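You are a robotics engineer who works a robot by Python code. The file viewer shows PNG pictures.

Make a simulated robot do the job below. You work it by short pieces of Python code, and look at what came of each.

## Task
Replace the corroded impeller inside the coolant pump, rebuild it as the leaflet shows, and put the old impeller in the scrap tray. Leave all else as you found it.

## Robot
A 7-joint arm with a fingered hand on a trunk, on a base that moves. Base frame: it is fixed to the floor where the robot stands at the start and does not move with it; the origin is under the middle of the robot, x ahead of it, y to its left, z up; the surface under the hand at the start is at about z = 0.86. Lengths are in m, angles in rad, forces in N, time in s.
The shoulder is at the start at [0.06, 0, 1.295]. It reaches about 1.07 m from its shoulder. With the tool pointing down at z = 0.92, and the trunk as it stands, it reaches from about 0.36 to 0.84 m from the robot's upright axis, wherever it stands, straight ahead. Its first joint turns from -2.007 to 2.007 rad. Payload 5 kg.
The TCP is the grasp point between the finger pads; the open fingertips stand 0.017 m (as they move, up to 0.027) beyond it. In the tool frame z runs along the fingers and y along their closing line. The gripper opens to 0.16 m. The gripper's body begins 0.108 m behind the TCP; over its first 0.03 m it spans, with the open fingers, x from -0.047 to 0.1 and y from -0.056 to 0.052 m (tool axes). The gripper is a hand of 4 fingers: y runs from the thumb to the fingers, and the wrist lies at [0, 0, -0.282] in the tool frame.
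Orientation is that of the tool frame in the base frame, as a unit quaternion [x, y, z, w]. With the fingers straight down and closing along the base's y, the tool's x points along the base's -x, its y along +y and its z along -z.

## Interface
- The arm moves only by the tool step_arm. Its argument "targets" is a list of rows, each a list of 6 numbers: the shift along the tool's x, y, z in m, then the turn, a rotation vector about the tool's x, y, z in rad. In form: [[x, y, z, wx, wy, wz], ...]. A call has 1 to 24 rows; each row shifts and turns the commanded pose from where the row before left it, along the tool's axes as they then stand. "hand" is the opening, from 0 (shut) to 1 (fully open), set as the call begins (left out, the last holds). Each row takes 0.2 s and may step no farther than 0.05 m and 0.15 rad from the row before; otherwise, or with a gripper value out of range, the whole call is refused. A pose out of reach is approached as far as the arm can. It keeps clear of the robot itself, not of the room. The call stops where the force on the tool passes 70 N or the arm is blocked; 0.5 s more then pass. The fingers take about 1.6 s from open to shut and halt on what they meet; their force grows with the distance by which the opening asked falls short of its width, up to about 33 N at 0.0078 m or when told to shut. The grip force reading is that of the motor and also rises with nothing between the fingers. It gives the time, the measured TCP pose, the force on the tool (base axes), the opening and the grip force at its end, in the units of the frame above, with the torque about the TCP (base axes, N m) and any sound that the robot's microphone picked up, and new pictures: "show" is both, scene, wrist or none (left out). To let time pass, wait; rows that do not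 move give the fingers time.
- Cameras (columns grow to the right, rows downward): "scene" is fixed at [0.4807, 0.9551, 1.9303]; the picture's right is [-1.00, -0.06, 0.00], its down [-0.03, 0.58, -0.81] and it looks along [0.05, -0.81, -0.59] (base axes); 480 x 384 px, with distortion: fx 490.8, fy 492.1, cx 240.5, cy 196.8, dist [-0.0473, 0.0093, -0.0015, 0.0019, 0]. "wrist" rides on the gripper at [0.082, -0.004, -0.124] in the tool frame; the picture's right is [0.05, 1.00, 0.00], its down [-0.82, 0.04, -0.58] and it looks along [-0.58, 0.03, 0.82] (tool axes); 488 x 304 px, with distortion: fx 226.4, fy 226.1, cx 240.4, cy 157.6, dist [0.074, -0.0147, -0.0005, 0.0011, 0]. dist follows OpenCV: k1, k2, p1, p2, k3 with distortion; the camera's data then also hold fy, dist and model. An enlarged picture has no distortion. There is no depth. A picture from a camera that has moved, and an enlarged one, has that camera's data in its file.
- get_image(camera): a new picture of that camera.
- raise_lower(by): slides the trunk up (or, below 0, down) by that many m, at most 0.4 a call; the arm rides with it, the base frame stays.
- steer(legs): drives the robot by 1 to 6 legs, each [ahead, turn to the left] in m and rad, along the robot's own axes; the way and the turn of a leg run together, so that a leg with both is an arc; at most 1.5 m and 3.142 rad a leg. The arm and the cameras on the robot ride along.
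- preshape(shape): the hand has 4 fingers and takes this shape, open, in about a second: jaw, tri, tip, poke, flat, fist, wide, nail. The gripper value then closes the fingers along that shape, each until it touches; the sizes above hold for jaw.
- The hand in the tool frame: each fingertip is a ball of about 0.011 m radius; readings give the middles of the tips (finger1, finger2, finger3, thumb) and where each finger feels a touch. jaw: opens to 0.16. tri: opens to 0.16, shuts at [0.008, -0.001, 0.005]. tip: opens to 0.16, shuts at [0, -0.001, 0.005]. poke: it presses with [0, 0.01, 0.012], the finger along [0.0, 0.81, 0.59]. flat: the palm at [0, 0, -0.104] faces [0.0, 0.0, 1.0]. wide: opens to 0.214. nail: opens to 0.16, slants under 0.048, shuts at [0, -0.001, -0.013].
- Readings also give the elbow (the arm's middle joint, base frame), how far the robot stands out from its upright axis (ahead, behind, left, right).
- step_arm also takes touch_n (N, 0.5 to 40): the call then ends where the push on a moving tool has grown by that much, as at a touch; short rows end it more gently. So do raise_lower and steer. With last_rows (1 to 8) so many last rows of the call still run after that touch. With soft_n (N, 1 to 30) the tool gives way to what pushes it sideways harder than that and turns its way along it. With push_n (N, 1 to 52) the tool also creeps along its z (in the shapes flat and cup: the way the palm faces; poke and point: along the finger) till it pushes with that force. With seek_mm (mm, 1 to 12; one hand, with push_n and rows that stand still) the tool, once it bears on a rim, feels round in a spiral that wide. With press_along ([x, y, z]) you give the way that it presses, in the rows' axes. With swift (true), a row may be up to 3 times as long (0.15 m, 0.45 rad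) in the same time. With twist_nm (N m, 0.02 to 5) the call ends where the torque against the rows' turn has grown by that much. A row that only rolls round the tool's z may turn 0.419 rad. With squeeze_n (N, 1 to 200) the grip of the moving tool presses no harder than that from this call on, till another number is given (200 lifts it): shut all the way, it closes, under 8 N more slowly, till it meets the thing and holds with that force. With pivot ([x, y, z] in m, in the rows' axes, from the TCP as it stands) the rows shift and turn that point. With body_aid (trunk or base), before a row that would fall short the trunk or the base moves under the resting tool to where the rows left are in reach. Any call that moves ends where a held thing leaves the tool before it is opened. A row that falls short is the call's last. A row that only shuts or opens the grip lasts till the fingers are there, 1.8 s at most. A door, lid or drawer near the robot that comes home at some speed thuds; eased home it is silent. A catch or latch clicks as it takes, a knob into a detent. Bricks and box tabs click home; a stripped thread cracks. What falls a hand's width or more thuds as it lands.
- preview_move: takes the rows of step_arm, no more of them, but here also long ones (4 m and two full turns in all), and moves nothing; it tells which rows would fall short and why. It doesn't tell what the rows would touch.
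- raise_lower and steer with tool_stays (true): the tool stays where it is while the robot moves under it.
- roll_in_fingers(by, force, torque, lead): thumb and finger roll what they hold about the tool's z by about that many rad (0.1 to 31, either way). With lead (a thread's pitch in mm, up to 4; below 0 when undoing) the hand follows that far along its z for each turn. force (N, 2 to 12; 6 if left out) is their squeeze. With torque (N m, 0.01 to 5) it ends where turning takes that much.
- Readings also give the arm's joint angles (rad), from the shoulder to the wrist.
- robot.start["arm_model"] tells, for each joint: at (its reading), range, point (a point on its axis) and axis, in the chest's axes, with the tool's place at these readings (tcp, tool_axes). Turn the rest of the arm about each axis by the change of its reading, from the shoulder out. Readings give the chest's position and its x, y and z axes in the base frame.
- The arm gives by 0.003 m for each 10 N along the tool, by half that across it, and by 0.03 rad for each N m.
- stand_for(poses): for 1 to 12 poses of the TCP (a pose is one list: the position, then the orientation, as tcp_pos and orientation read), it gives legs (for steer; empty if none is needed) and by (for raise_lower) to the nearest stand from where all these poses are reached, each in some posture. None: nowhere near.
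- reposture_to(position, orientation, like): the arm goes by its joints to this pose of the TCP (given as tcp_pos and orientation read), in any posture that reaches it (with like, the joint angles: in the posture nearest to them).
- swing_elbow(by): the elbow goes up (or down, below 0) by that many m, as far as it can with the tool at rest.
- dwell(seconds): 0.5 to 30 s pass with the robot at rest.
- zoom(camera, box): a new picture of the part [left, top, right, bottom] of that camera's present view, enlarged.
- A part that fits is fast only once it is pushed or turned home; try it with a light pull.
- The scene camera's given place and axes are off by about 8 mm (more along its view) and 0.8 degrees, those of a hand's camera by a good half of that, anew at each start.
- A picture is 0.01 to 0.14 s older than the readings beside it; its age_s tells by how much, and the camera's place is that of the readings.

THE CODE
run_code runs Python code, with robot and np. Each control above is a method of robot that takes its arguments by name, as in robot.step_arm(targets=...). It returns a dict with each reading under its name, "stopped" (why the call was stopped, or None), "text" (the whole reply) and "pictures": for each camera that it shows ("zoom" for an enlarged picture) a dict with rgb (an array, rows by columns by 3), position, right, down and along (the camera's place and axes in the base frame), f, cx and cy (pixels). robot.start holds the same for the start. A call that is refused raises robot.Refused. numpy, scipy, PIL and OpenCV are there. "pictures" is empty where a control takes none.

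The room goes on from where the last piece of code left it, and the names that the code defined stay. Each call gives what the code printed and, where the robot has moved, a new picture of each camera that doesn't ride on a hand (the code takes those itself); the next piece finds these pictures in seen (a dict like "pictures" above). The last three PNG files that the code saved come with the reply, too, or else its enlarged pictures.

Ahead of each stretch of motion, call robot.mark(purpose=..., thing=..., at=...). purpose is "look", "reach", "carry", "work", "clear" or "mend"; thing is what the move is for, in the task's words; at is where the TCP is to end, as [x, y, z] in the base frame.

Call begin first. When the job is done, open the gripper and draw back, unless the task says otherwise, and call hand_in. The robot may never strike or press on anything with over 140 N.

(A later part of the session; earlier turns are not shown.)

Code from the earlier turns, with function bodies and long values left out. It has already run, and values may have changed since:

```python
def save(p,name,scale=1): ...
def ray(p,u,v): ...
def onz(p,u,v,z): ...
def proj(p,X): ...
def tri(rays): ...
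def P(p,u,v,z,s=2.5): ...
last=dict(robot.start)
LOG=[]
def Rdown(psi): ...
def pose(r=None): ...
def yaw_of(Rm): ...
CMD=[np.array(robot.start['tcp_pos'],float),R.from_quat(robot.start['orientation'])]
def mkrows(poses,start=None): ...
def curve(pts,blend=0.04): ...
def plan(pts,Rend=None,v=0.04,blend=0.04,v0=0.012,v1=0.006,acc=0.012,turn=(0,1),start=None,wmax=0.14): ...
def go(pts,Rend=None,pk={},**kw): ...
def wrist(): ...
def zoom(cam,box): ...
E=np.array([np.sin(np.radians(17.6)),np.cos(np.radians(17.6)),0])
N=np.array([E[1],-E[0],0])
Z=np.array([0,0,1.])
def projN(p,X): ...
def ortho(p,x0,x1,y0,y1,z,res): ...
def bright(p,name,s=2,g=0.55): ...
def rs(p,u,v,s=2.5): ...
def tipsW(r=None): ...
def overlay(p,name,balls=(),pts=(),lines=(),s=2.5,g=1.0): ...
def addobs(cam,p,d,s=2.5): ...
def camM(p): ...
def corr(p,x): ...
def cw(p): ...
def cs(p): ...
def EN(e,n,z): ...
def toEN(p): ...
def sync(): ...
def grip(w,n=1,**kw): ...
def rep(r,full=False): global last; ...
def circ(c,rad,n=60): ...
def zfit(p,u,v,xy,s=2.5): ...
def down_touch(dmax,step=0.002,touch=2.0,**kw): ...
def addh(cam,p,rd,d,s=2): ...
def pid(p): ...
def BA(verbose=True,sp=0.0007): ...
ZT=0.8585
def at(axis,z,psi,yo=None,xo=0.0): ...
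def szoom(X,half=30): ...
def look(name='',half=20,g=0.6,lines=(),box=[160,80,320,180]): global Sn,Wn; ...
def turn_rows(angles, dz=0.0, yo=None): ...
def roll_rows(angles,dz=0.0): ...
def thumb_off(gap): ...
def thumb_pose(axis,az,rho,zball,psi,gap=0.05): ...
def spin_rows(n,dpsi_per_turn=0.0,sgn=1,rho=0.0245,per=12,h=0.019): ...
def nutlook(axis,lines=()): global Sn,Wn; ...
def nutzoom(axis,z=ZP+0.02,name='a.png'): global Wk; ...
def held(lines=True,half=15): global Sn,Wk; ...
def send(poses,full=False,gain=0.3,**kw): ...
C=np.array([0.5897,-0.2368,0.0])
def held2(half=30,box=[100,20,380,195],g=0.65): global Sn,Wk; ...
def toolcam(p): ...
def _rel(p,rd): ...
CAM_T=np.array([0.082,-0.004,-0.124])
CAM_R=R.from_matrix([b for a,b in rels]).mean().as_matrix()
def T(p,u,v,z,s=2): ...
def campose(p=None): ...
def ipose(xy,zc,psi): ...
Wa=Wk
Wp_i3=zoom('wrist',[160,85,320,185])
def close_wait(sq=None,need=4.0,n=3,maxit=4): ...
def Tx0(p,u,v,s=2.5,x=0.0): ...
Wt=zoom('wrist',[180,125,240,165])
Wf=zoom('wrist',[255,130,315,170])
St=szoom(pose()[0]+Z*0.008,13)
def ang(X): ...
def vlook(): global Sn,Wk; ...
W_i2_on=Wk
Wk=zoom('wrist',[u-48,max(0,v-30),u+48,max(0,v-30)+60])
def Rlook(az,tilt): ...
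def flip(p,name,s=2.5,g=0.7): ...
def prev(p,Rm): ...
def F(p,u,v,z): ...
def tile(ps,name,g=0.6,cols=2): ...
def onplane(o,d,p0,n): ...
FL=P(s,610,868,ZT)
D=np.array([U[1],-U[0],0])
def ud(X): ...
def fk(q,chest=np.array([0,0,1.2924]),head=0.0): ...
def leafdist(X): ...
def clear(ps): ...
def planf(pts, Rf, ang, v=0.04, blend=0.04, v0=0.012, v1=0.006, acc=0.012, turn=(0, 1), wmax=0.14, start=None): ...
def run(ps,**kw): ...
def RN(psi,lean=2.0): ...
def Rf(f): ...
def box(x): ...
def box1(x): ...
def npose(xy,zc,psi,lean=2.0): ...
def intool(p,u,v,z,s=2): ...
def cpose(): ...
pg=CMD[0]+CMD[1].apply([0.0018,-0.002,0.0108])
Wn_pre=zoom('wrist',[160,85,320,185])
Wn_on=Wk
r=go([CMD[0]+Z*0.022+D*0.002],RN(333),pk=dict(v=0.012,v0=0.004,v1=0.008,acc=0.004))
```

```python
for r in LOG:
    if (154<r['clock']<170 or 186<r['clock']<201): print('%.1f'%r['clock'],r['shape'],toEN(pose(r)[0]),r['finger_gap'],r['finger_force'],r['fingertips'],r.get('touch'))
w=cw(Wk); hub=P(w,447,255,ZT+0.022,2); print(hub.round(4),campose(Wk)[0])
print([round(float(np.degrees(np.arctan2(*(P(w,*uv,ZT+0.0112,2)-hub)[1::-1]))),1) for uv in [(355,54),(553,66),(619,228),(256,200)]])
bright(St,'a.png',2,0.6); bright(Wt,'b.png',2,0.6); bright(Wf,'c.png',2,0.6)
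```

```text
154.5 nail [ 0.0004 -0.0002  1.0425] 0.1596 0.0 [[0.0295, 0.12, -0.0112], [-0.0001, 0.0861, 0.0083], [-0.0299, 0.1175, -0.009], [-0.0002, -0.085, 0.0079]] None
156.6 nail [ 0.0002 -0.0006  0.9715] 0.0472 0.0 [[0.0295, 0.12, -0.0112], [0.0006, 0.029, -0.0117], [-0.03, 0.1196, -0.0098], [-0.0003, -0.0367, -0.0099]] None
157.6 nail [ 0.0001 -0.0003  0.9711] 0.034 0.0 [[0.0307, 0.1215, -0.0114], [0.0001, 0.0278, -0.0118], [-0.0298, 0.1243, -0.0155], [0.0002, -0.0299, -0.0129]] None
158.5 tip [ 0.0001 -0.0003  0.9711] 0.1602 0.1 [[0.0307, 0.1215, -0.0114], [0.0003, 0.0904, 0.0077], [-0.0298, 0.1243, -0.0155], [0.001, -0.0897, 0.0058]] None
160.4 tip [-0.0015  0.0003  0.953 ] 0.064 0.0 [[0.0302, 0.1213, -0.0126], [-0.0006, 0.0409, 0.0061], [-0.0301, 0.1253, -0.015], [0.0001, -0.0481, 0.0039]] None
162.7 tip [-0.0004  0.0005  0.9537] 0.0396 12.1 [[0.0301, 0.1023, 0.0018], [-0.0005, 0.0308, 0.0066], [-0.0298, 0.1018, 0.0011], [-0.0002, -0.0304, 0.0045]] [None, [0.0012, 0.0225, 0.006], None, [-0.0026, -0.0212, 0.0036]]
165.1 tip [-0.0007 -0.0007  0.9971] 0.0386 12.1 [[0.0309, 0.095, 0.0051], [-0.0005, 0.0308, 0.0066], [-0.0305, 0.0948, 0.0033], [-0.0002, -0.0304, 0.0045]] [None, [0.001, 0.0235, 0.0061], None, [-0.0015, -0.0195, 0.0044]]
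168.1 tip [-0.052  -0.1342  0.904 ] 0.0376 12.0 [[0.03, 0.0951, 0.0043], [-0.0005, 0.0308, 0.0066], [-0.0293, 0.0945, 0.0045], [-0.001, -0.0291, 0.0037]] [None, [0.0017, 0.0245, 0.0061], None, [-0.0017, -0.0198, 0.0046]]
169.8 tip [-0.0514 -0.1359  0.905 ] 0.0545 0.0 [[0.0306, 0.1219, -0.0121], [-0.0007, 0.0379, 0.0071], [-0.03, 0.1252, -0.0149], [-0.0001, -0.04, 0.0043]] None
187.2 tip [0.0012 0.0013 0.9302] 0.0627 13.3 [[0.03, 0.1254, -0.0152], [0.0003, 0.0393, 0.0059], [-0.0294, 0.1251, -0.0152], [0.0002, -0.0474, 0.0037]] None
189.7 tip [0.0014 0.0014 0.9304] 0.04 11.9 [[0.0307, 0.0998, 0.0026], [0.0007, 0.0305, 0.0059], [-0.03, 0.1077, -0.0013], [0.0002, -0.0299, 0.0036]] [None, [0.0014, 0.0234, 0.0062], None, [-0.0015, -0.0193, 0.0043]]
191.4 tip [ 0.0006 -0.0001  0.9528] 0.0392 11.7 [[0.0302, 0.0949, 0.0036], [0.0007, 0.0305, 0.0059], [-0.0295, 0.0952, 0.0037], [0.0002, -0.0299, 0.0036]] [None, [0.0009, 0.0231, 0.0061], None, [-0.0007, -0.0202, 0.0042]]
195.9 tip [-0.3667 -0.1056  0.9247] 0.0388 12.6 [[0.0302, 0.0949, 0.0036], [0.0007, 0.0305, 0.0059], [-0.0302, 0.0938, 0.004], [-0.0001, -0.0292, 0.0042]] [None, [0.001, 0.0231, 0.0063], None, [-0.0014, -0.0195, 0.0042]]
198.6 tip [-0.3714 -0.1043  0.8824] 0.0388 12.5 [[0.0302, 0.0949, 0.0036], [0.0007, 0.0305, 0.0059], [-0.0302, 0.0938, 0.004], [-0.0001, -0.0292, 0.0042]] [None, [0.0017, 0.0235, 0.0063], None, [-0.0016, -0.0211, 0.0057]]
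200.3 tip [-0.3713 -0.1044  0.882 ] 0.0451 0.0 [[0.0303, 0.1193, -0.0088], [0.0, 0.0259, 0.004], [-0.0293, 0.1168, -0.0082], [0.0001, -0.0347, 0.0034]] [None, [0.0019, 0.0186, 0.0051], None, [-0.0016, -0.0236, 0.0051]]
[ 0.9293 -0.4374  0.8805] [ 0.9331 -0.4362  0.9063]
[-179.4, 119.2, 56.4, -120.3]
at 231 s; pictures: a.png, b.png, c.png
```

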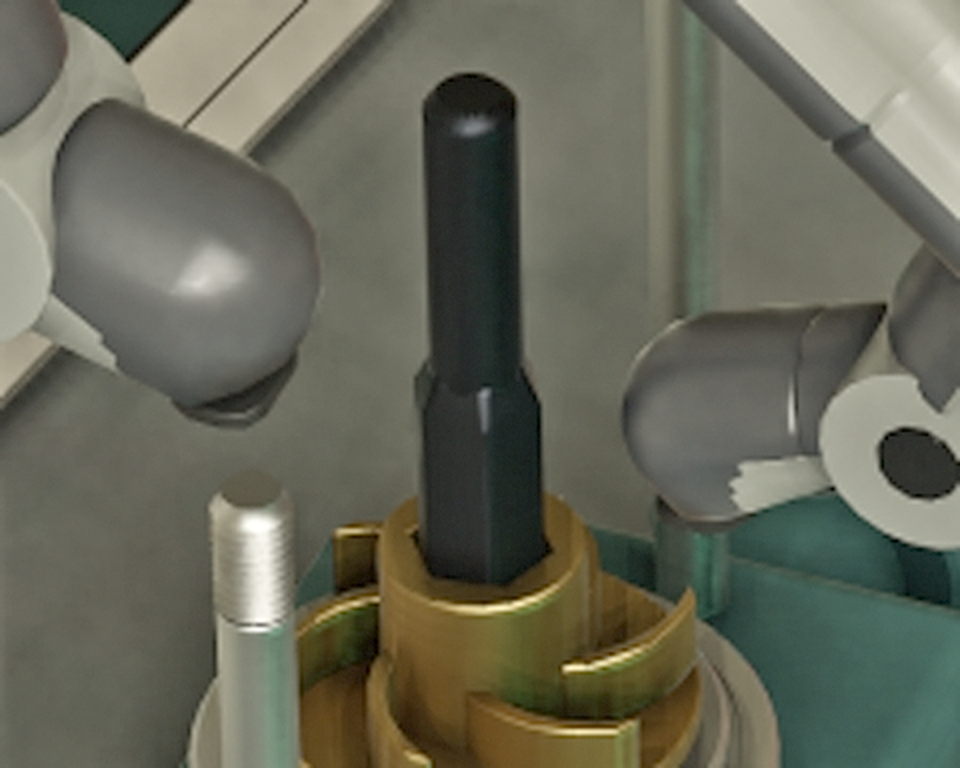

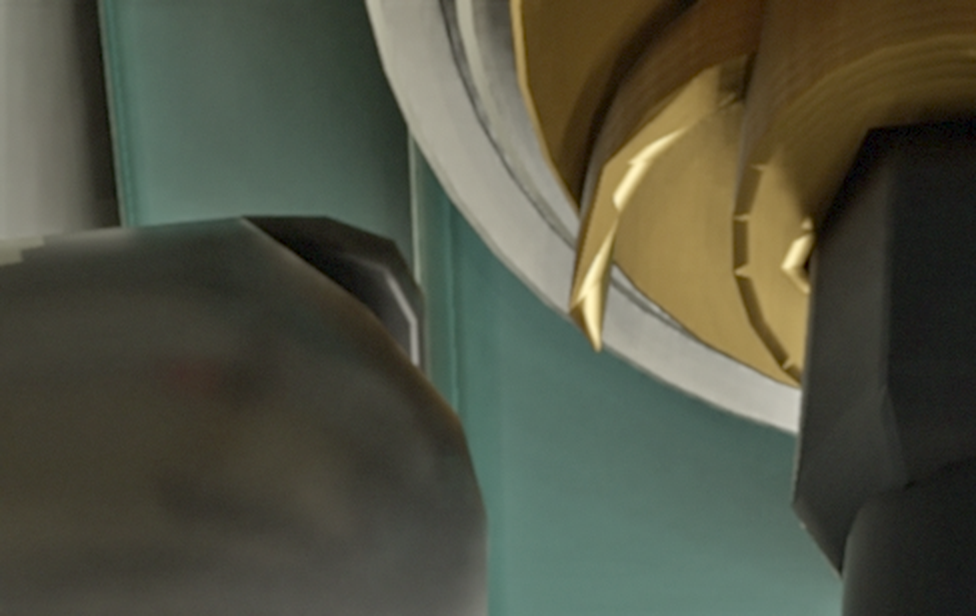

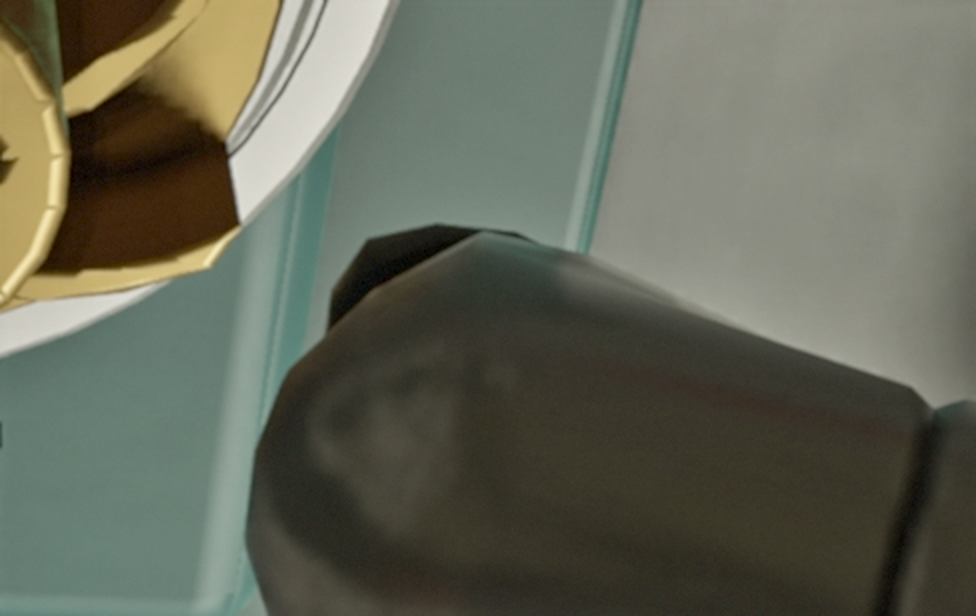

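```python
robot.mark(purpose='mend',thing='new impeller',at=[0.929,-0.438,0.879])
Rg=Rdown(np.radians(330)); IMx=np.array([0.9293,-0.4374,0.])
pg=IMx-Rg.apply([0,0.001,0])
ps=plan([pg+Z*0.904],Rg,v=0.004,v0=0.002,v1=0.002); 
while len(ps)<4: ps.append(ps[-1])
print(len(ps),clear(ps).min(0))
r=send(ps,hand=0.060/0.16,squeeze_n=200)
print(r['fingertips'])
if r['finger_gap']>0.052:
    r=go([pg+Z*0.8835],pk=dict(v=0.008,v0=0.006,v1=0.003))
held(); bright(W_i2_on,'b.png',2,0.6)
```

```text
4 [0.0207 0.0523]
t=231.5 enz [-0.0903  0.3842  0.9045] yaw -30.5 tilt [-0.24 -0.22] F [-0.1 -0.3  0.1] M [0.0, 0.01, 0.0] gap 0.0594 ff 0.2 tips [0.0003, 0.0411, 0.0062] [0.0003, -0.0422, 0.0044] j7 -1.47  {}
[[0.0296, 0.1211, -0.0116], [0.0003, 0.0411, 0.0062], [-0.0305, 0.1243, -0.0153], [0.0003, -0.0422, 0.0044]]
t=232.5 enz [-0.0905  0.3835  0.8831] yaw -30.4 tilt [-0.24 -0.33] F [ 0.1 -0.3  0.6] M [0.0, -0.01, -0.01] gap 0.0598 ff 0.1 tips [0.0003, 0.0411, 0.0062] [-0.0001, -0.0429, 0.0036] j7 -1.46  {}
at 232 s; pictures: scene, a.png, b.png
```

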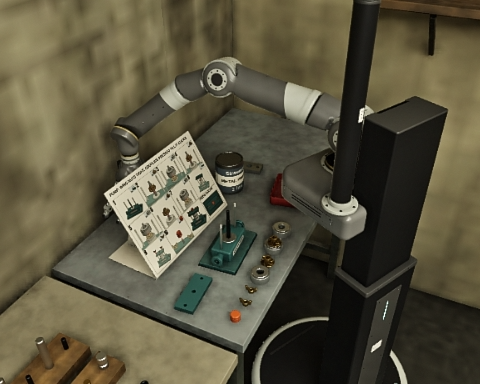

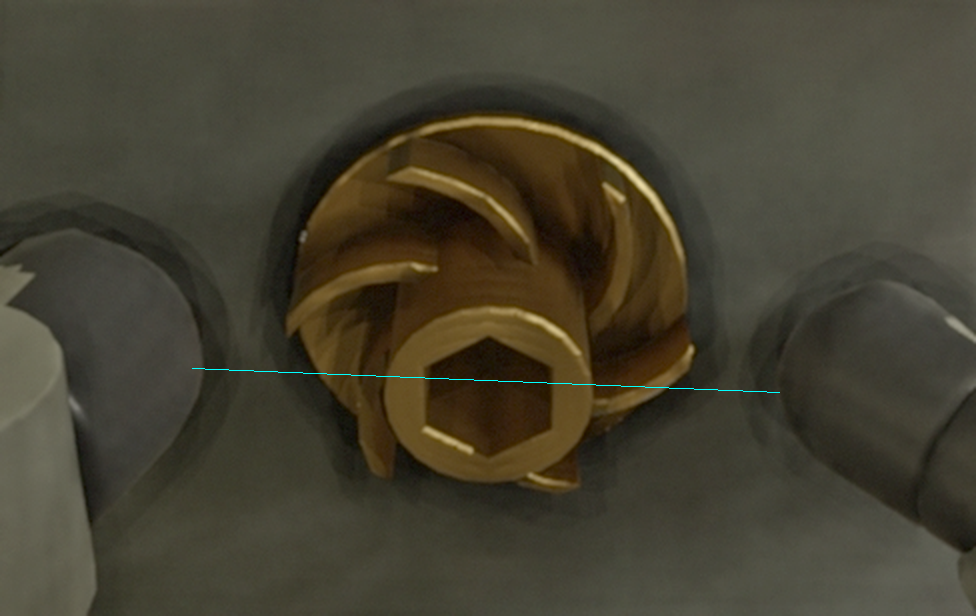

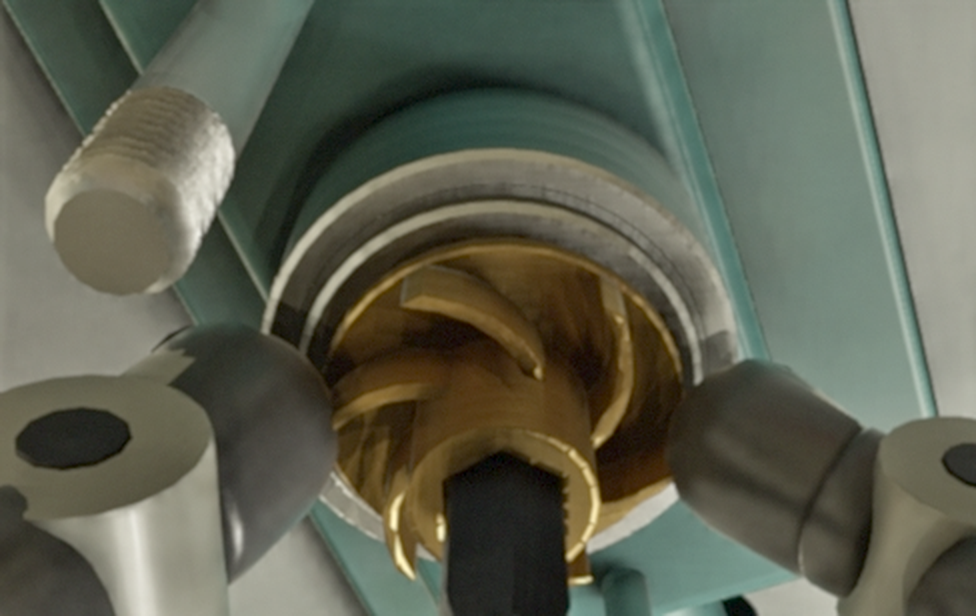

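```python
print(intool(Wk,488,395,ZT+0.0223),campose(Wk)[0],CMD[0])
t,_=intool(Wk,488,395,ZT+0.0223)
p1=CMD[0]+CMD[1].apply([t[0]*0.7,0,0]); 
r=send([(np.array([p1[0],p1[1],z]),CMD[1]) for z in (0.881,0.8795,0.8785,0.878)],touch_n=1.5)
print(r['ft_force'])
r=close_wait(12,need=8)
print(r['fingertips'])
held(); Wn_on=Wk
```

```text
(array([-0.0009, -0.    ,  0.0038]), array([ 0.9303, -0.4403,  0.8808])) [ 0.9296 -0.4398  0.8846] [ 0.9285 -0.4385  0.8834]
t=234.1 enz [-0.0909  0.3854  0.8798] yaw -30.4 tilt [-0.12 -0.22] F [-0.2 -0.6  0.5] M [0.0, -0.02, -0.02] gap 0.0602 ff 0.1 tips [0.0003, 0.0411, 0.0062] [-0.0001, -0.0429, 0.0036] j7 -1.46 STOP:stopped in row 4: the force on the tool changed by as much as was asked; the commanded pose now lies on the row's line, as far along as the tool got {'touch': [None, [-0.001, 0.0417, 0.0183], None, None], 'stopped in row 4': "the force on the tool changed by as much as was asked; the commanded pose now lies on the row's line, as far along as the tool got"}
   >> stopped in row 4: the force on the tool changed by as much as was asked; the commanded pose now lies on the row's line, as far along as the tool got
[-0.6, 0.0, 0.5]
t=235.8 enz [-0.091   0.3854  0.8794] yaw -30.4 tilt [-0.24 -0.22] F [0.2 0.1 0.8] M [0.01, 0.01, -0.02] gap 0.0394 ff 12.3 tips [0.0001, 0.0297, 0.0054] [0.0003, -0.0321, 0.0037] j7 -1.46  {'touch': [None, [0.0006, 0.0222, 0.0065], None, [-0.001, -0.0218, 0.0063]]}
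[[0.0303, 0.1086, -0.0009], [0.0001, 0.0297, 0.0054], [-0.0297, 0.1106, -0.0042], [0.0003, -0.0321, 0.0037]]
at 236 s; pictures: scene, a.png, b.png
```

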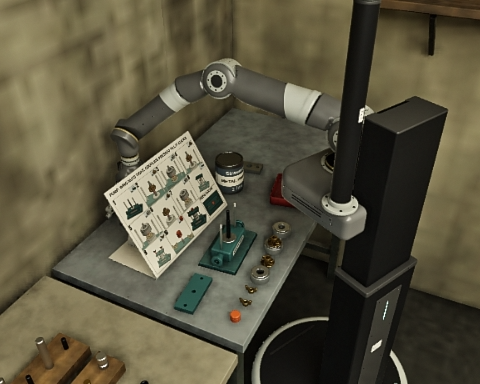

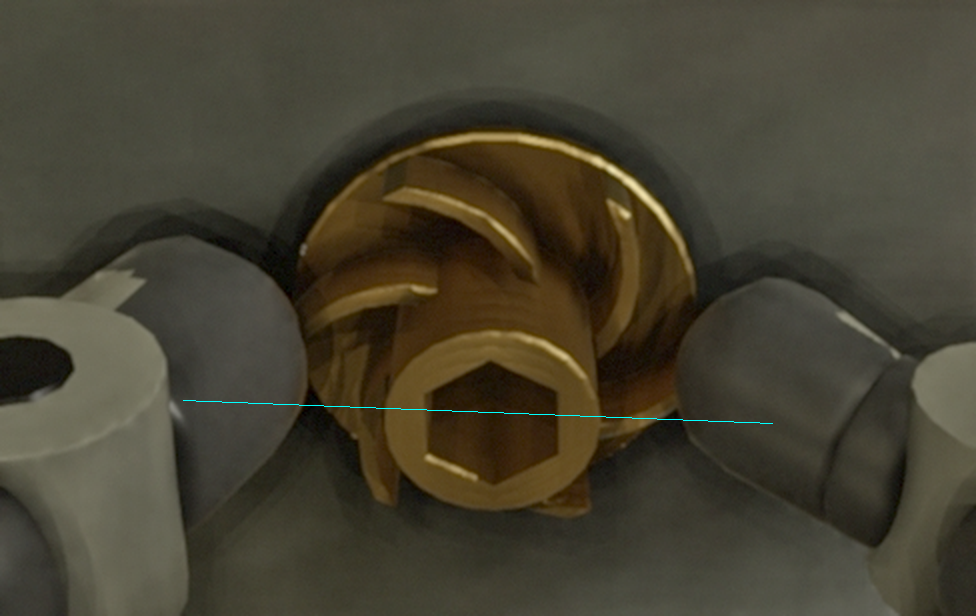

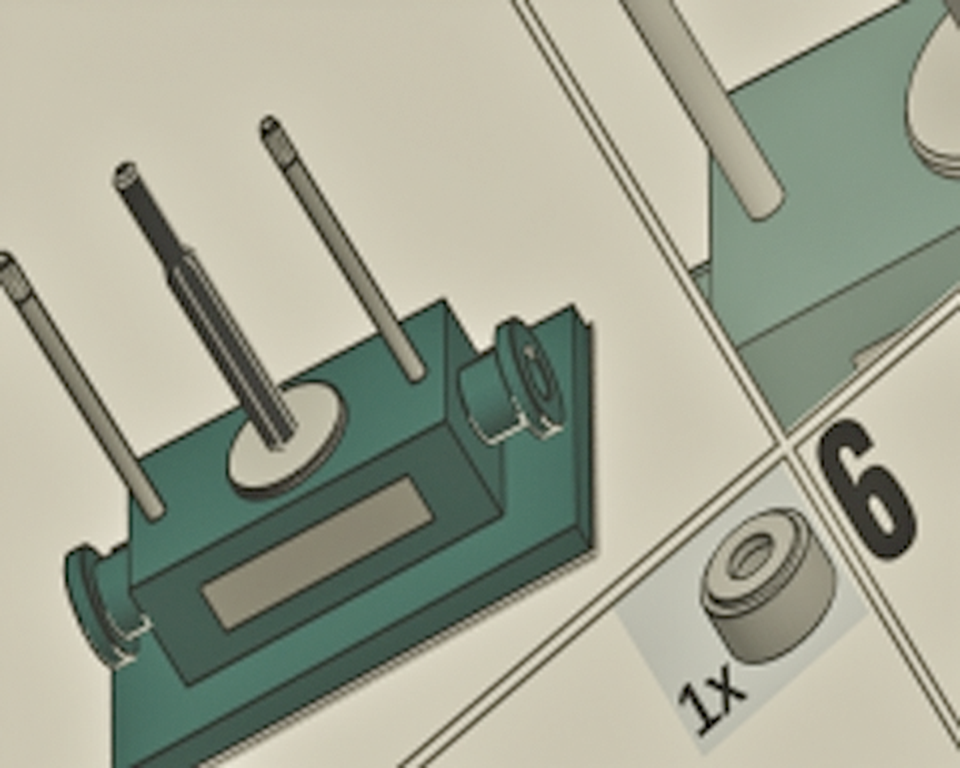

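```python
robot.mark(purpose='carry',thing='new impeller',at=[float(C[0]),float(C[1]),0.933])
r=go([CMD[0]+Z*0.028+D*0.003],Rdown(np.radians(332)),pk=dict(v=0.012,v0=0.004,v1=0.008,acc=0.004))
print(r['fingertips'])
held(); Wn_up=Wk; bright(Wn_on,'b.png',2,0.6)
```

```text
t=237.1 enz [-0.0902  0.3872  0.907 ] yaw -27.9 tilt [0.24 0.1 ] F [ 0.   0.1 -0.7] M [0.0, 0.01, 0.04] gap 0.0391 ff 12.2 tips [0.0001, 0.0297, 0.0054] [0.0003, -0.0321, 0.0037] j7 -1.51  {'touch': [None, [0.0006, 0.0225, 0.0057], None, [-0.0012, -0.0224, 0.0059]]}
[[0.0299, 0.1023, 0.0029], [0.0001, 0.0297, 0.0054], [-0.0308, 0.0967, 0.0036], [0.0003, -0.0321, 0.0037]]
at 237 s; pictures: scene, a.png, b.png
```

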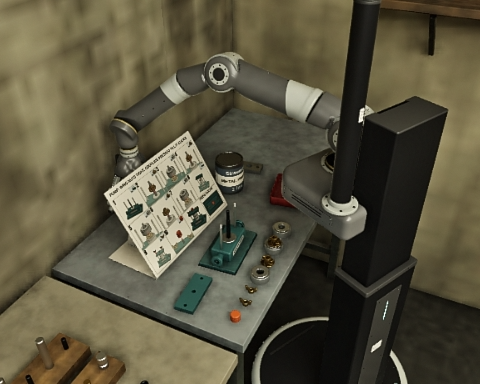

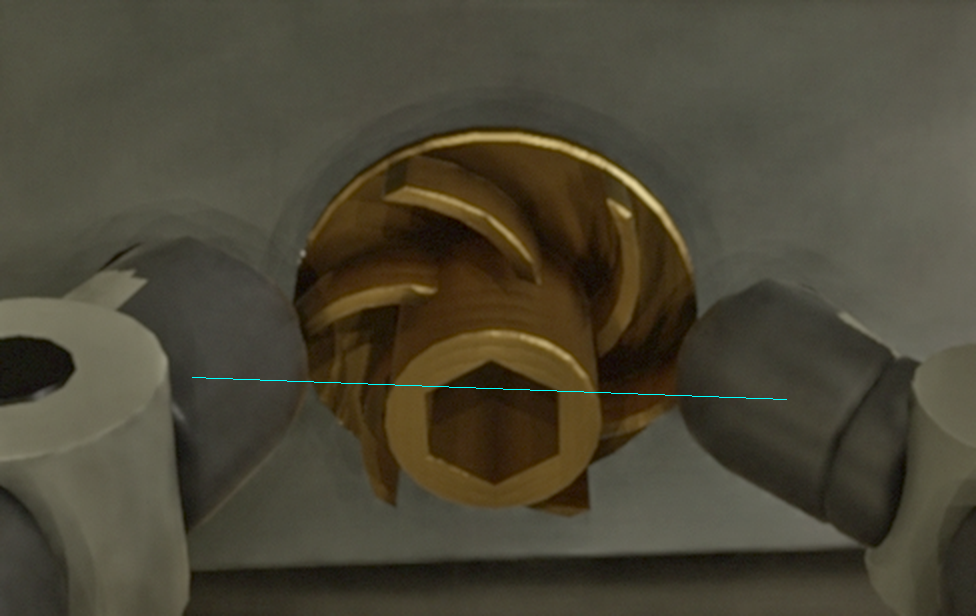

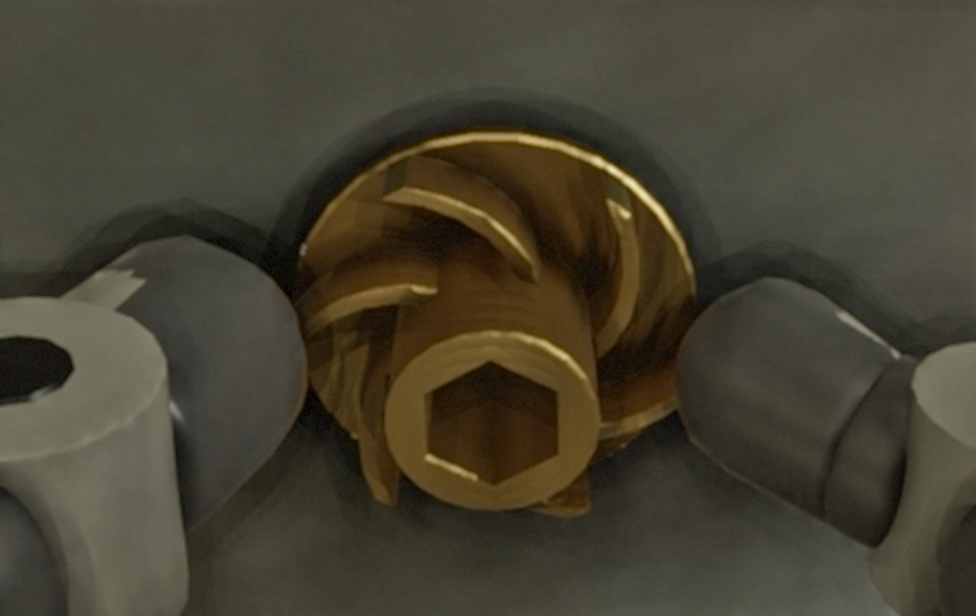

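```python
bk=0.28; hd=last['robot x, y, heading'][2]; hv=np.array([np.cos(hd),np.sin(hd),0])
C3=np.array([C[0],C[1],0.])
tgt=C3+hv*bk+Z*1.185; print(tgt)
m=np.array([0.9303,-0.4395,0.]); m=m+D*(0.606-(m-FL)@D)
ps1=plan([m+Z*0.96,m+Z*1.10],Rdown(np.radians(336)),v=0.03,v0=0.01,v1=0.03,turn=(0,0.3),blend=0.02)
def Rf(f): return Rdown(np.radians(336-150*f))
ps2=planf([m+Z*1.185,tgt],Rf,np.radians(150),v=0.03,v0=0.03,v1=0.008,turn=(0.45,1),wmax=0.146,blend=0.05,start=ps1[-1])
ps=ps1+ps2
print(len(ps1),len(ps2),clear(ps).round(3).T)
print(robot.preview_move(targets=mkrows(ps[::2]+[ps[-1]]))['text'])
```

```text
[ 0.7696 -0.4514  1.185 ]
7 22 [[0.017 0.014 0.013 0.013 0.013 0.013 0.013 0.013 0.016 0.033 0.051 0.044 0.035 0.027 0.021 0.016 0.014 0.015 0.018 0.023 0.031 0.038 0.042 0.05
  0.059 0.072 0.087 0.104 0.123]
 [0.048 0.037 0.024 0.024 0.04  0.063 0.077 0.08  0.088 0.089 0.086 0.077 0.067 0.059 0.052 0.046 0.043 0.041 0.041 0.042 0.045 0.047 0.049 0.052
  0.053 0.049 0.045 0.042 0.041]]
every row is in reach
fingertips at the last pose, as now bent (base frame): [[0.809, -0.549, 1.181], [0.772, -0.481, 1.178], [0.749, -0.55, 1.18], [0.765, -0.419, 1.18]]
at 237 s; pictures: scene
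```

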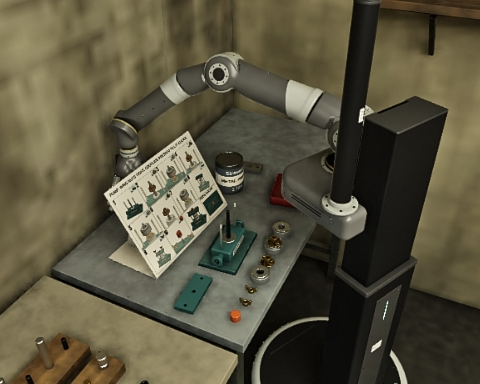

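```python
m=m-D*0.004
ps1=plan([m+Z*0.96,m+Z*1.10],Rdown(np.radians(336)),v=0.03,v0=0.01,v1=0.03,turn=(0,0.3),blend=0.02)
ps2=planf([m+Z*1.185,tgt],Rf,np.radians(150),v=0.03,v0=0.03,v1=0.008,turn=(0.47,1),wmax=0.146,blend=0.05,start=ps1[-1])
ps=ps1+ps2; print(clear(ps).min(0))
r=send(ps[:24])
if not r['stopped']: r=send(ps[24:])
held(); bright(Wn_up,'b.png',2,0.6)
```

```text
[0.017  0.0201]
t=242.3 enz [-0.1368  0.266   1.185 ] yaw -132.8 tilt [-0.17  0.15] F [-0.6  0.2 -1.1] M [-0.01, 0.03, -0.01] gap 0.0391 ff 12.4 tips [0.0001, 0.0297, 0.0054] [-0.0005, -0.0305, 0.003] j7 0.01  {'touch': [None, [0.0014, 0.0215, 0.0058], None, [0.0, -0.0221, 0.0058]]}
t=243.6 enz [-0.1498  0.2357  1.1843] yaw -173.9 tilt [-0.11  0.04] F [ 0.7  0.3 -0.1] M [-0.03, -0.02, 0.03] gap 0.0391 ff 11.9 tips [0.0001, 0.0297, 0.0054] [-0.0005, -0.0305, 0.003] j7 0.67  {'touch': [None, [0.0007, 0.0215, 0.0057], None, [-0.0004, -0.0212, 0.0061]]}
at 244 s; pictures: scene, a.png, b.png
```

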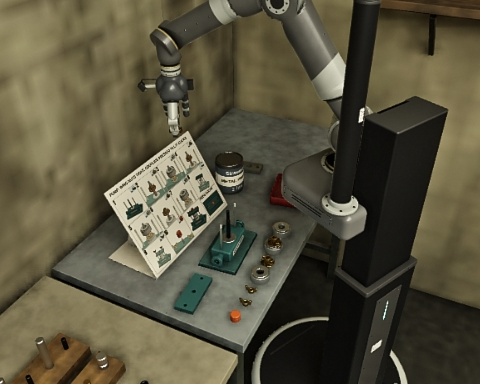

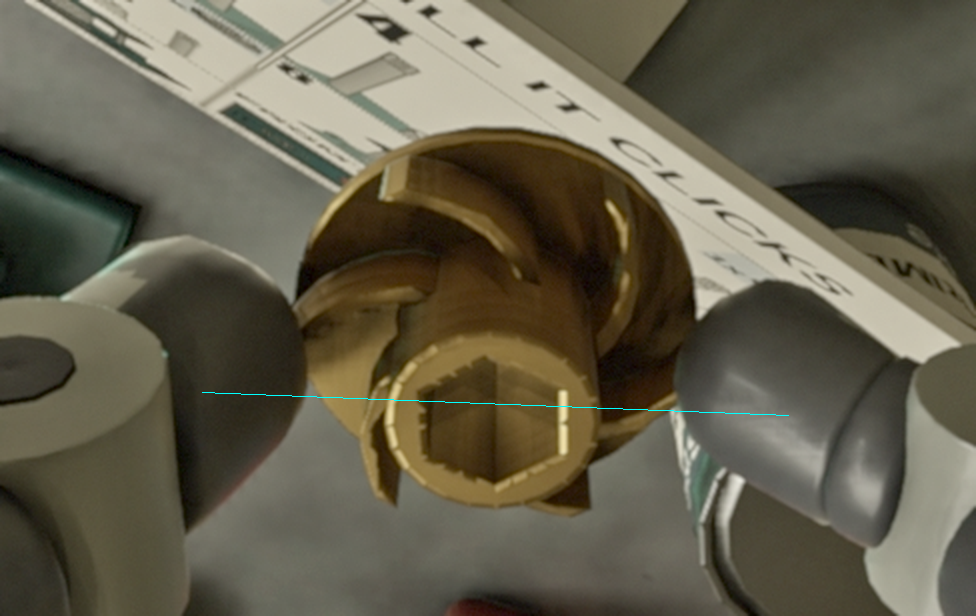

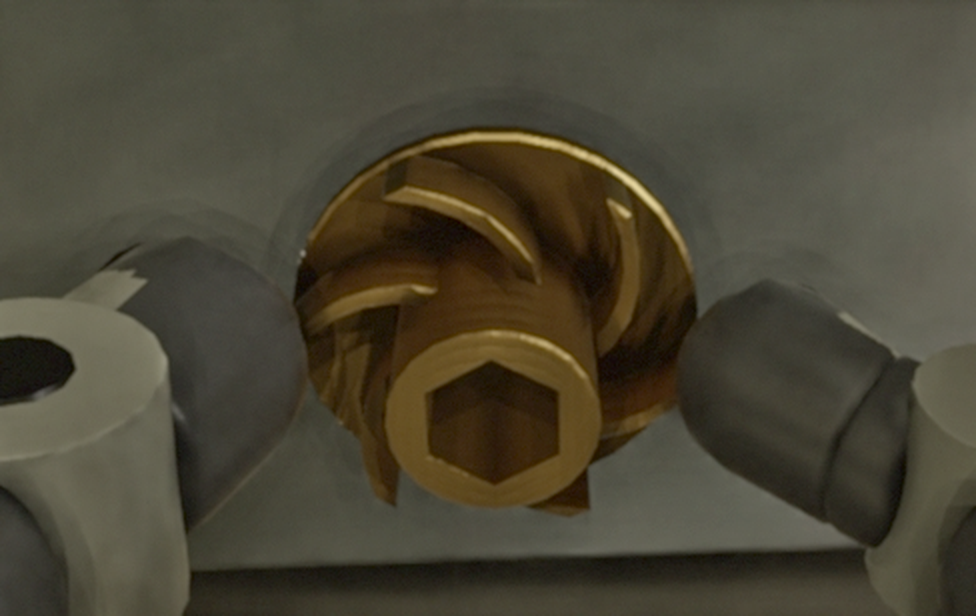

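```python
r=robot.steer(legs=[[-0.28,0.0]]); rep(r); sync(); print(r['robot x, y, heading'],r['joint angles'],r['elbow'])
held(); 
save(wrist(),'b.png',2.5)
hubt=T(Wk,493,420,-0.0012); print('hub in tool',hubt)
print([round(float(np.degrees(np.arctan2(*(T(Wn_up,*uv,-0.0012)-T(Wn_up,493,421,-0.0012))[1::-1]))),1) for uv in [(491,361),(557,392),(559,455),(494,484),(428,455),(426,392)]])
```

```text
t=246.1 enz [-0.0015  0.0006  1.1848] yaw -173.8 tilt [-0.11  0.04] F [-0.6  0.3 -1.5] M [0.0, -0.01, -0.01] gap 0.0391 ff 11.9 tips [0.0001, 0.0297, 0.0054] [-0.0005, -0.0305, 0.003] j7 0.66  {'touch': [None, [0.0001, 0.022, 0.0064], None, [-0.0009, -0.0227, 0.0058]]}
[0.0317, 0.0088, -0.874] [-0.668, 0.438, -0.22, 1.662, -0.237, 1.237, 0.661] [0.2626, -0.0823, 1.6274]
hub in tool [-0.0006  0.0005 -0.0012]
[-4.4, 58.4, 119.2, 176.5, -125.2, -65.1]
at 246 s; pictures: scene, a.png, b.png
```

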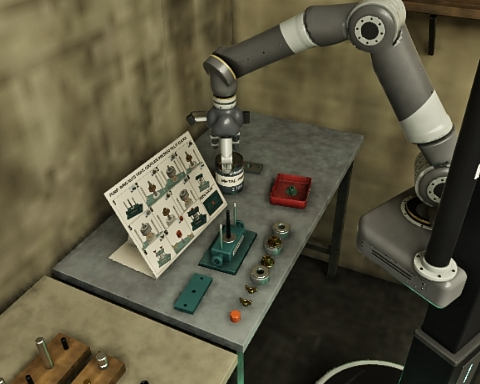

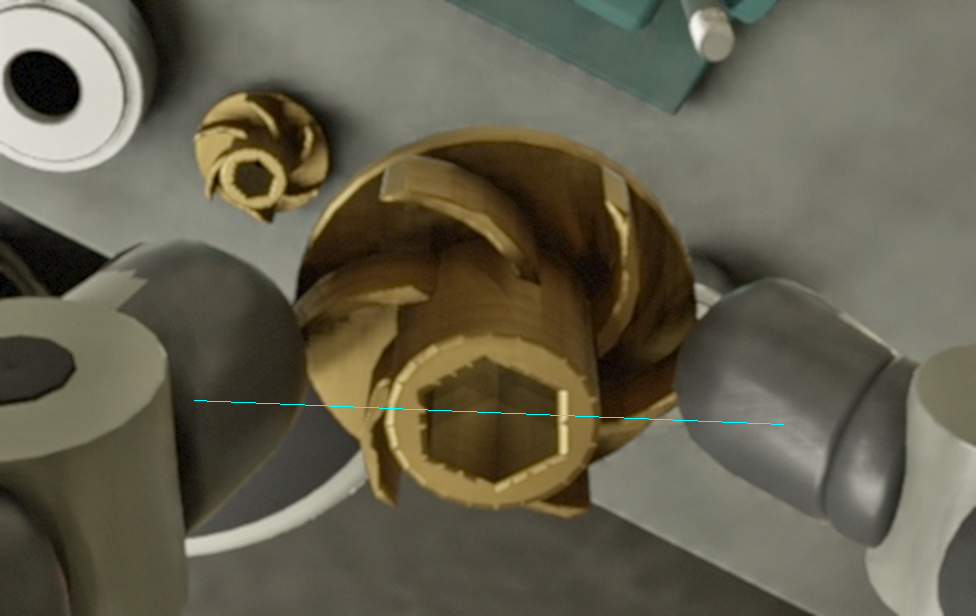

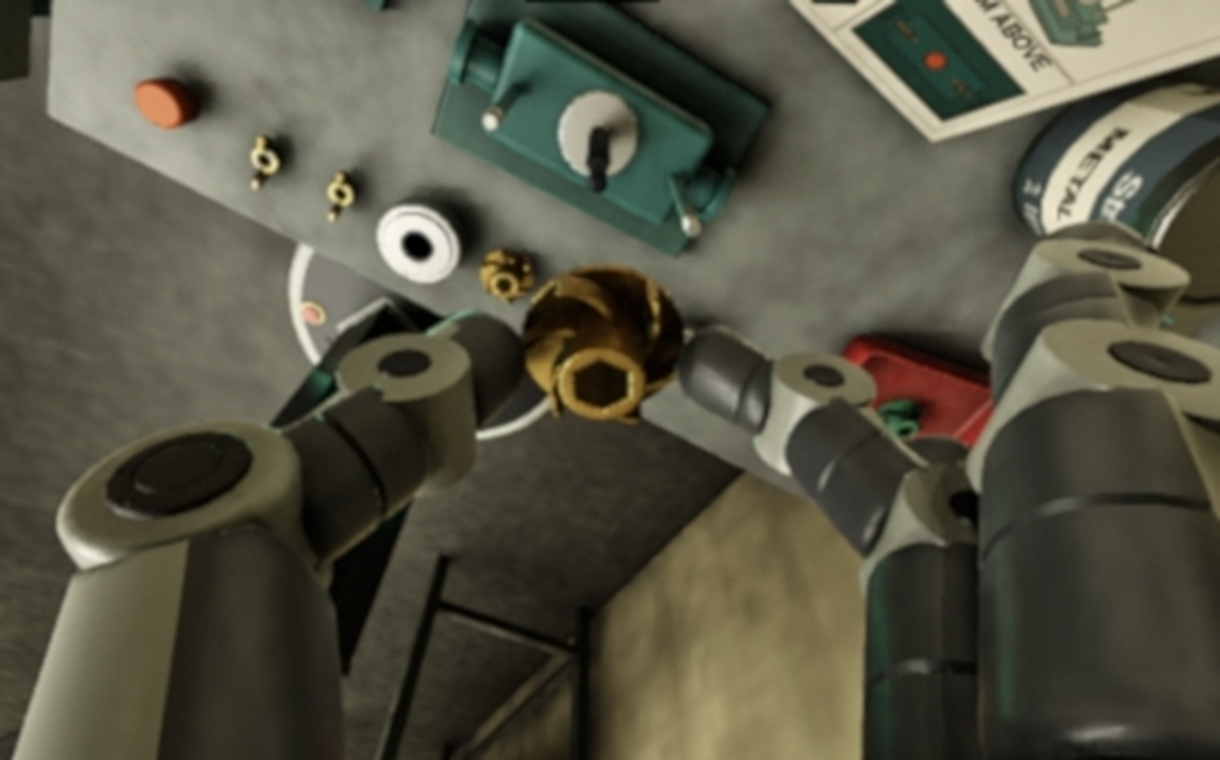

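```python
zz=zoom('wrist',[180,25,300,100]); bright(zz,'c.png',2,0.6); ZZ=zz
w=cw(zz)
print('expected px',[((proj(w,X)+.5)*2).round(0) for X in (C3+Z*1.0157,EN(0.0565,0,1.0077),EN(-0.0565,0,1.0077))])
Rn=Rdown(np.radians(99)); off=np.array([-0.0003,0.0007,0])
pn=C3-Rn.apply(off)
r=go([pn+Z*1.043],Rn,pk=dict(v=0.02,turn=(0,0.9),v1=0.005))
held()
```

```text
expected px [array([478., 401.]), array([131., 207.]), array([792., 547.])]
t=249.1 enz [0.0008 0.0003 1.0421] yaw 99.2 tilt [0.17 0.19] F [ 0.2  0.7 -0.4] M [-0.03, 0.01, -0.01] gap 0.0391 ff 12.1 tips [0.0001, 0.0297, 0.0054] [-0.0005, -0.0305, 0.003] j7 2.03  {'touch': [None, [0.0006, 0.0231, 0.0063], None, [-0.0012, -0.022, 0.0057]]}
at 249 s; pictures: scene, c.png, a.png, b.png
```

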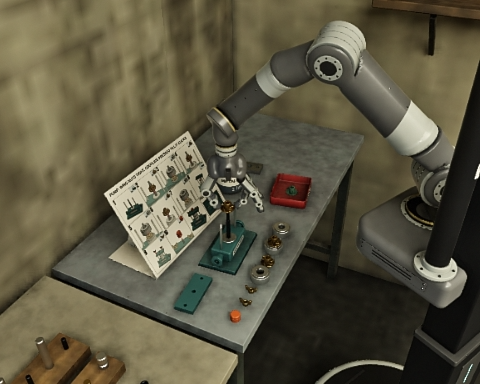

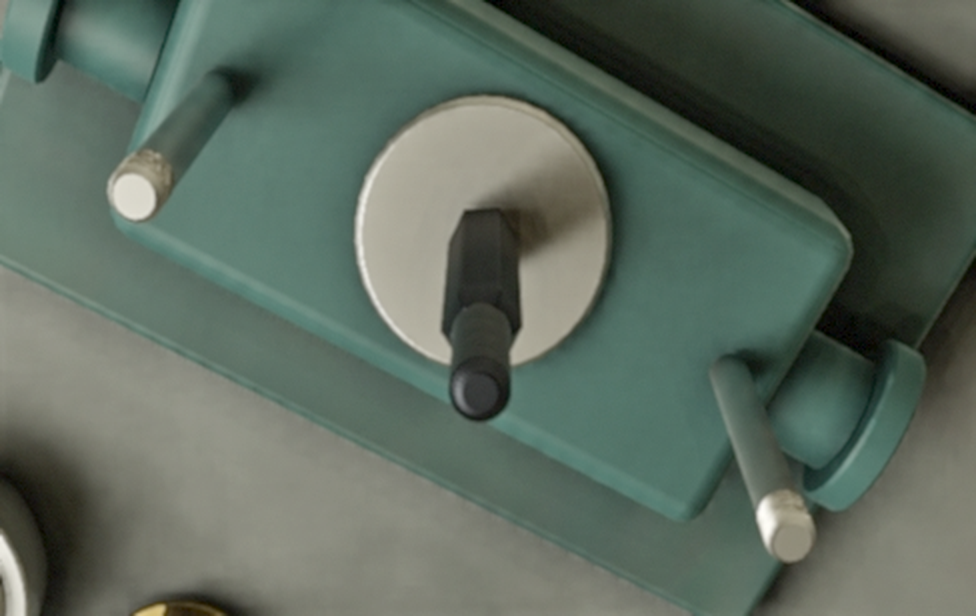

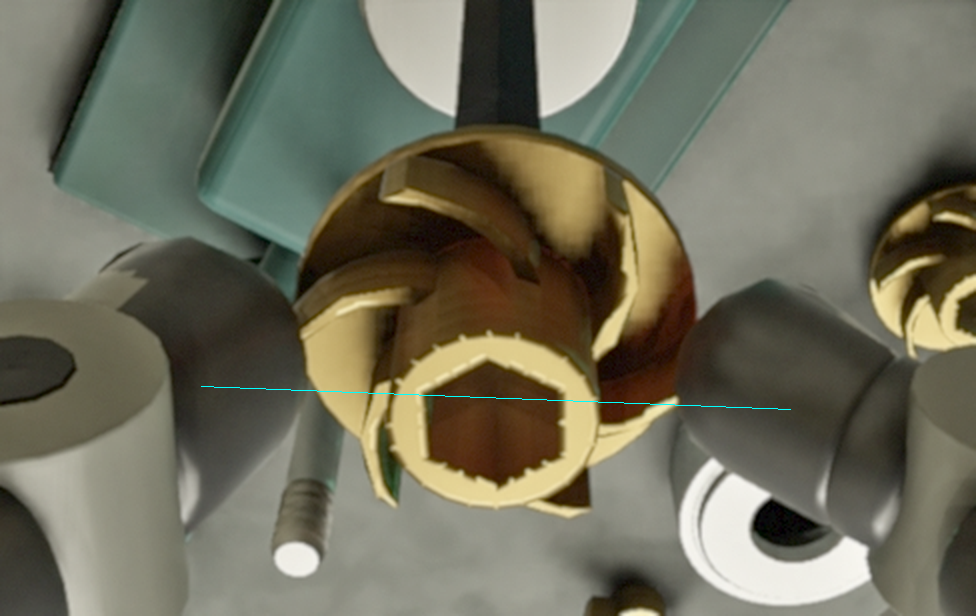

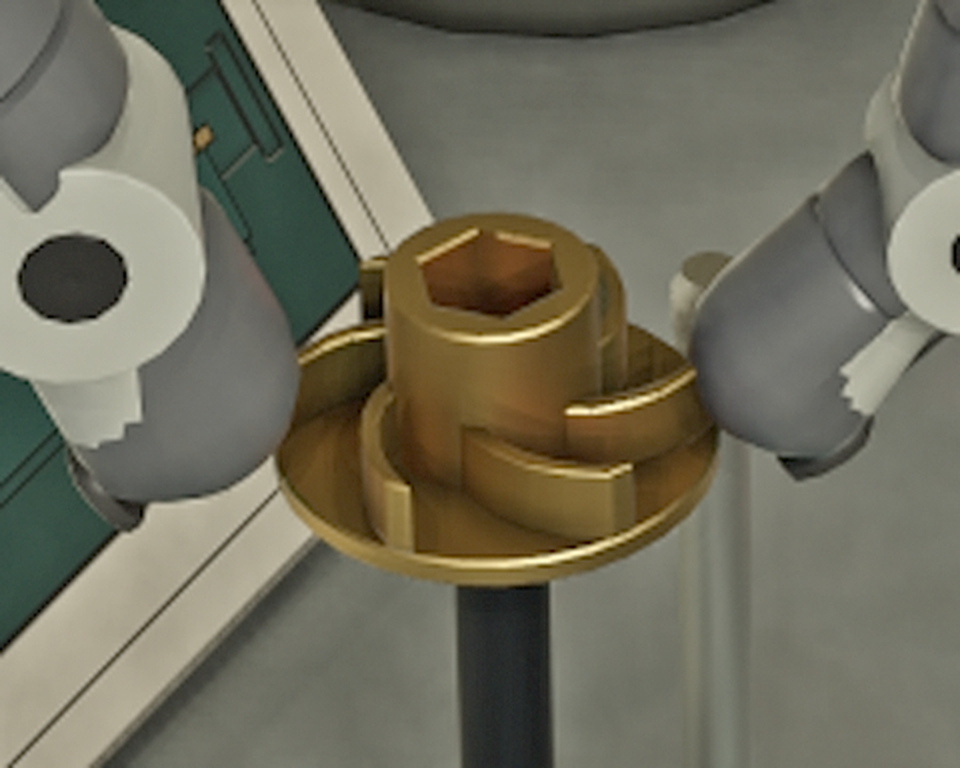

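```python
def relxy(p,u,v,X):
    # TCP position that puts the known point X at pixel (u,v), with the picture's height and orientation
    q,Rq=campose(p); Y=P(cw(p),u,v,X[2],2); return q+(X-Y)
S2t=EN(0.0565,0,1.0077); S1t=EN(-0.0565,0,1.0077); SHt=C3+Z*1.0157
print('now',toEN(relxy(Wk,298,559,S2t)),toEN(campose(Wk)[0]),'want',toEN(pn+Z),toEN(CMD[0]))
for uv,X in [((478,391),SHt),((135,196),S2t),((792,540),S1t)]: print(toEN(P(cw(ZZ),*uv,X[2],2)))
print(toEN(campose(ZZ)[0]))
for i in range(4):
    k=zoom('wrist',[160,85,320,185]); print(toEN(campose(k)[0]))
```

```text
now [0.0002 0.0004 1.0421] [0.0019 0.0008 1.0421] want [0.     0.0008 1.    ] [0.0003 0.0006 1.0427]
[0.0006 0.0012 1.0157]
[0.0564 0.0016 1.0077]
[-0.056   0.0009  1.0077]
[-0.0011  0.0008  1.1838]
[0.0019 0.0008 1.0421]
[0.0019 0.0008 1.0421]
[0.0019 0.0008 1.0421]
[0.0019 0.0008 1.0421]
at 249 s; pictures: 442_zoom.png, 443_zoom.png, 444_zoom.png
```

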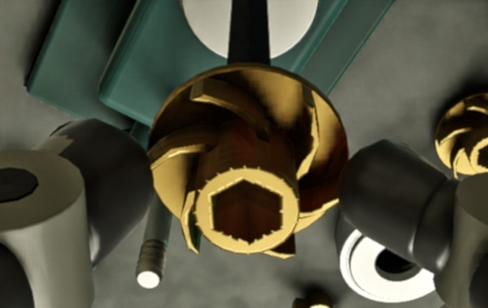

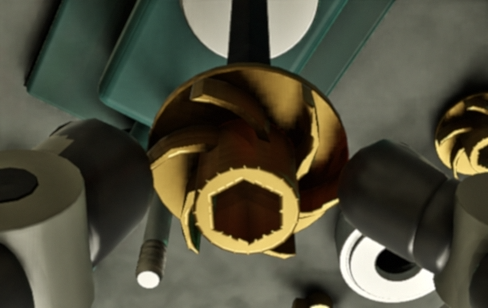

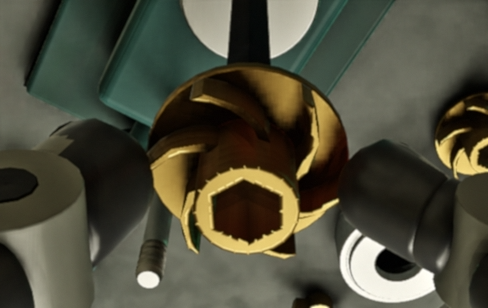

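```python
robot.mark(purpose='carry',thing='new impeller',at=[float(C[0]),float(C[1]),0.933])
p0=CMD[0]+(-0.0002*E+0.0002*N)
zs=list(np.linspace(p0[2],0.938,22)[1:])+[0.935,0.933,0.9315]
r=send([(np.array([p0[0],p0[1],z]),CMD[1]) for z in zs],touch_n=3.0)
held()
```

```text
t=252.5 enz [0.0008 0.0006 0.9773] yaw 99.2 tilt [0.17 0.19] F [ 1.4 -2.8  0.6] M [0.02, 0.01, -0.01] gap 0.0391 ff 12.2 tips [0.0001, 0.0297, 0.0054] [-0.0005, -0.0305, 0.003] j7 2.01 STOP:stopped in row 15: the force on the tool changed by as much as was asked; the commanded pose now lies on the row's line, as far along as the tool got {'touch': [None, [0.0011, 0.0214, 0.0061], None, [-0.0014, -0.021, 0.0059]], 'stopped in row 15': "the force on the tool changed by as much as was asked; the commanded pose now lies on the row's line, as far along as the tool got"}
   >> stopped in row 15: the force on the tool changed by as much as was asked; the commanded pose now lies on the row's line, as far along as the tool got
at 253 s; pictures: scene, a.png, b.png
```

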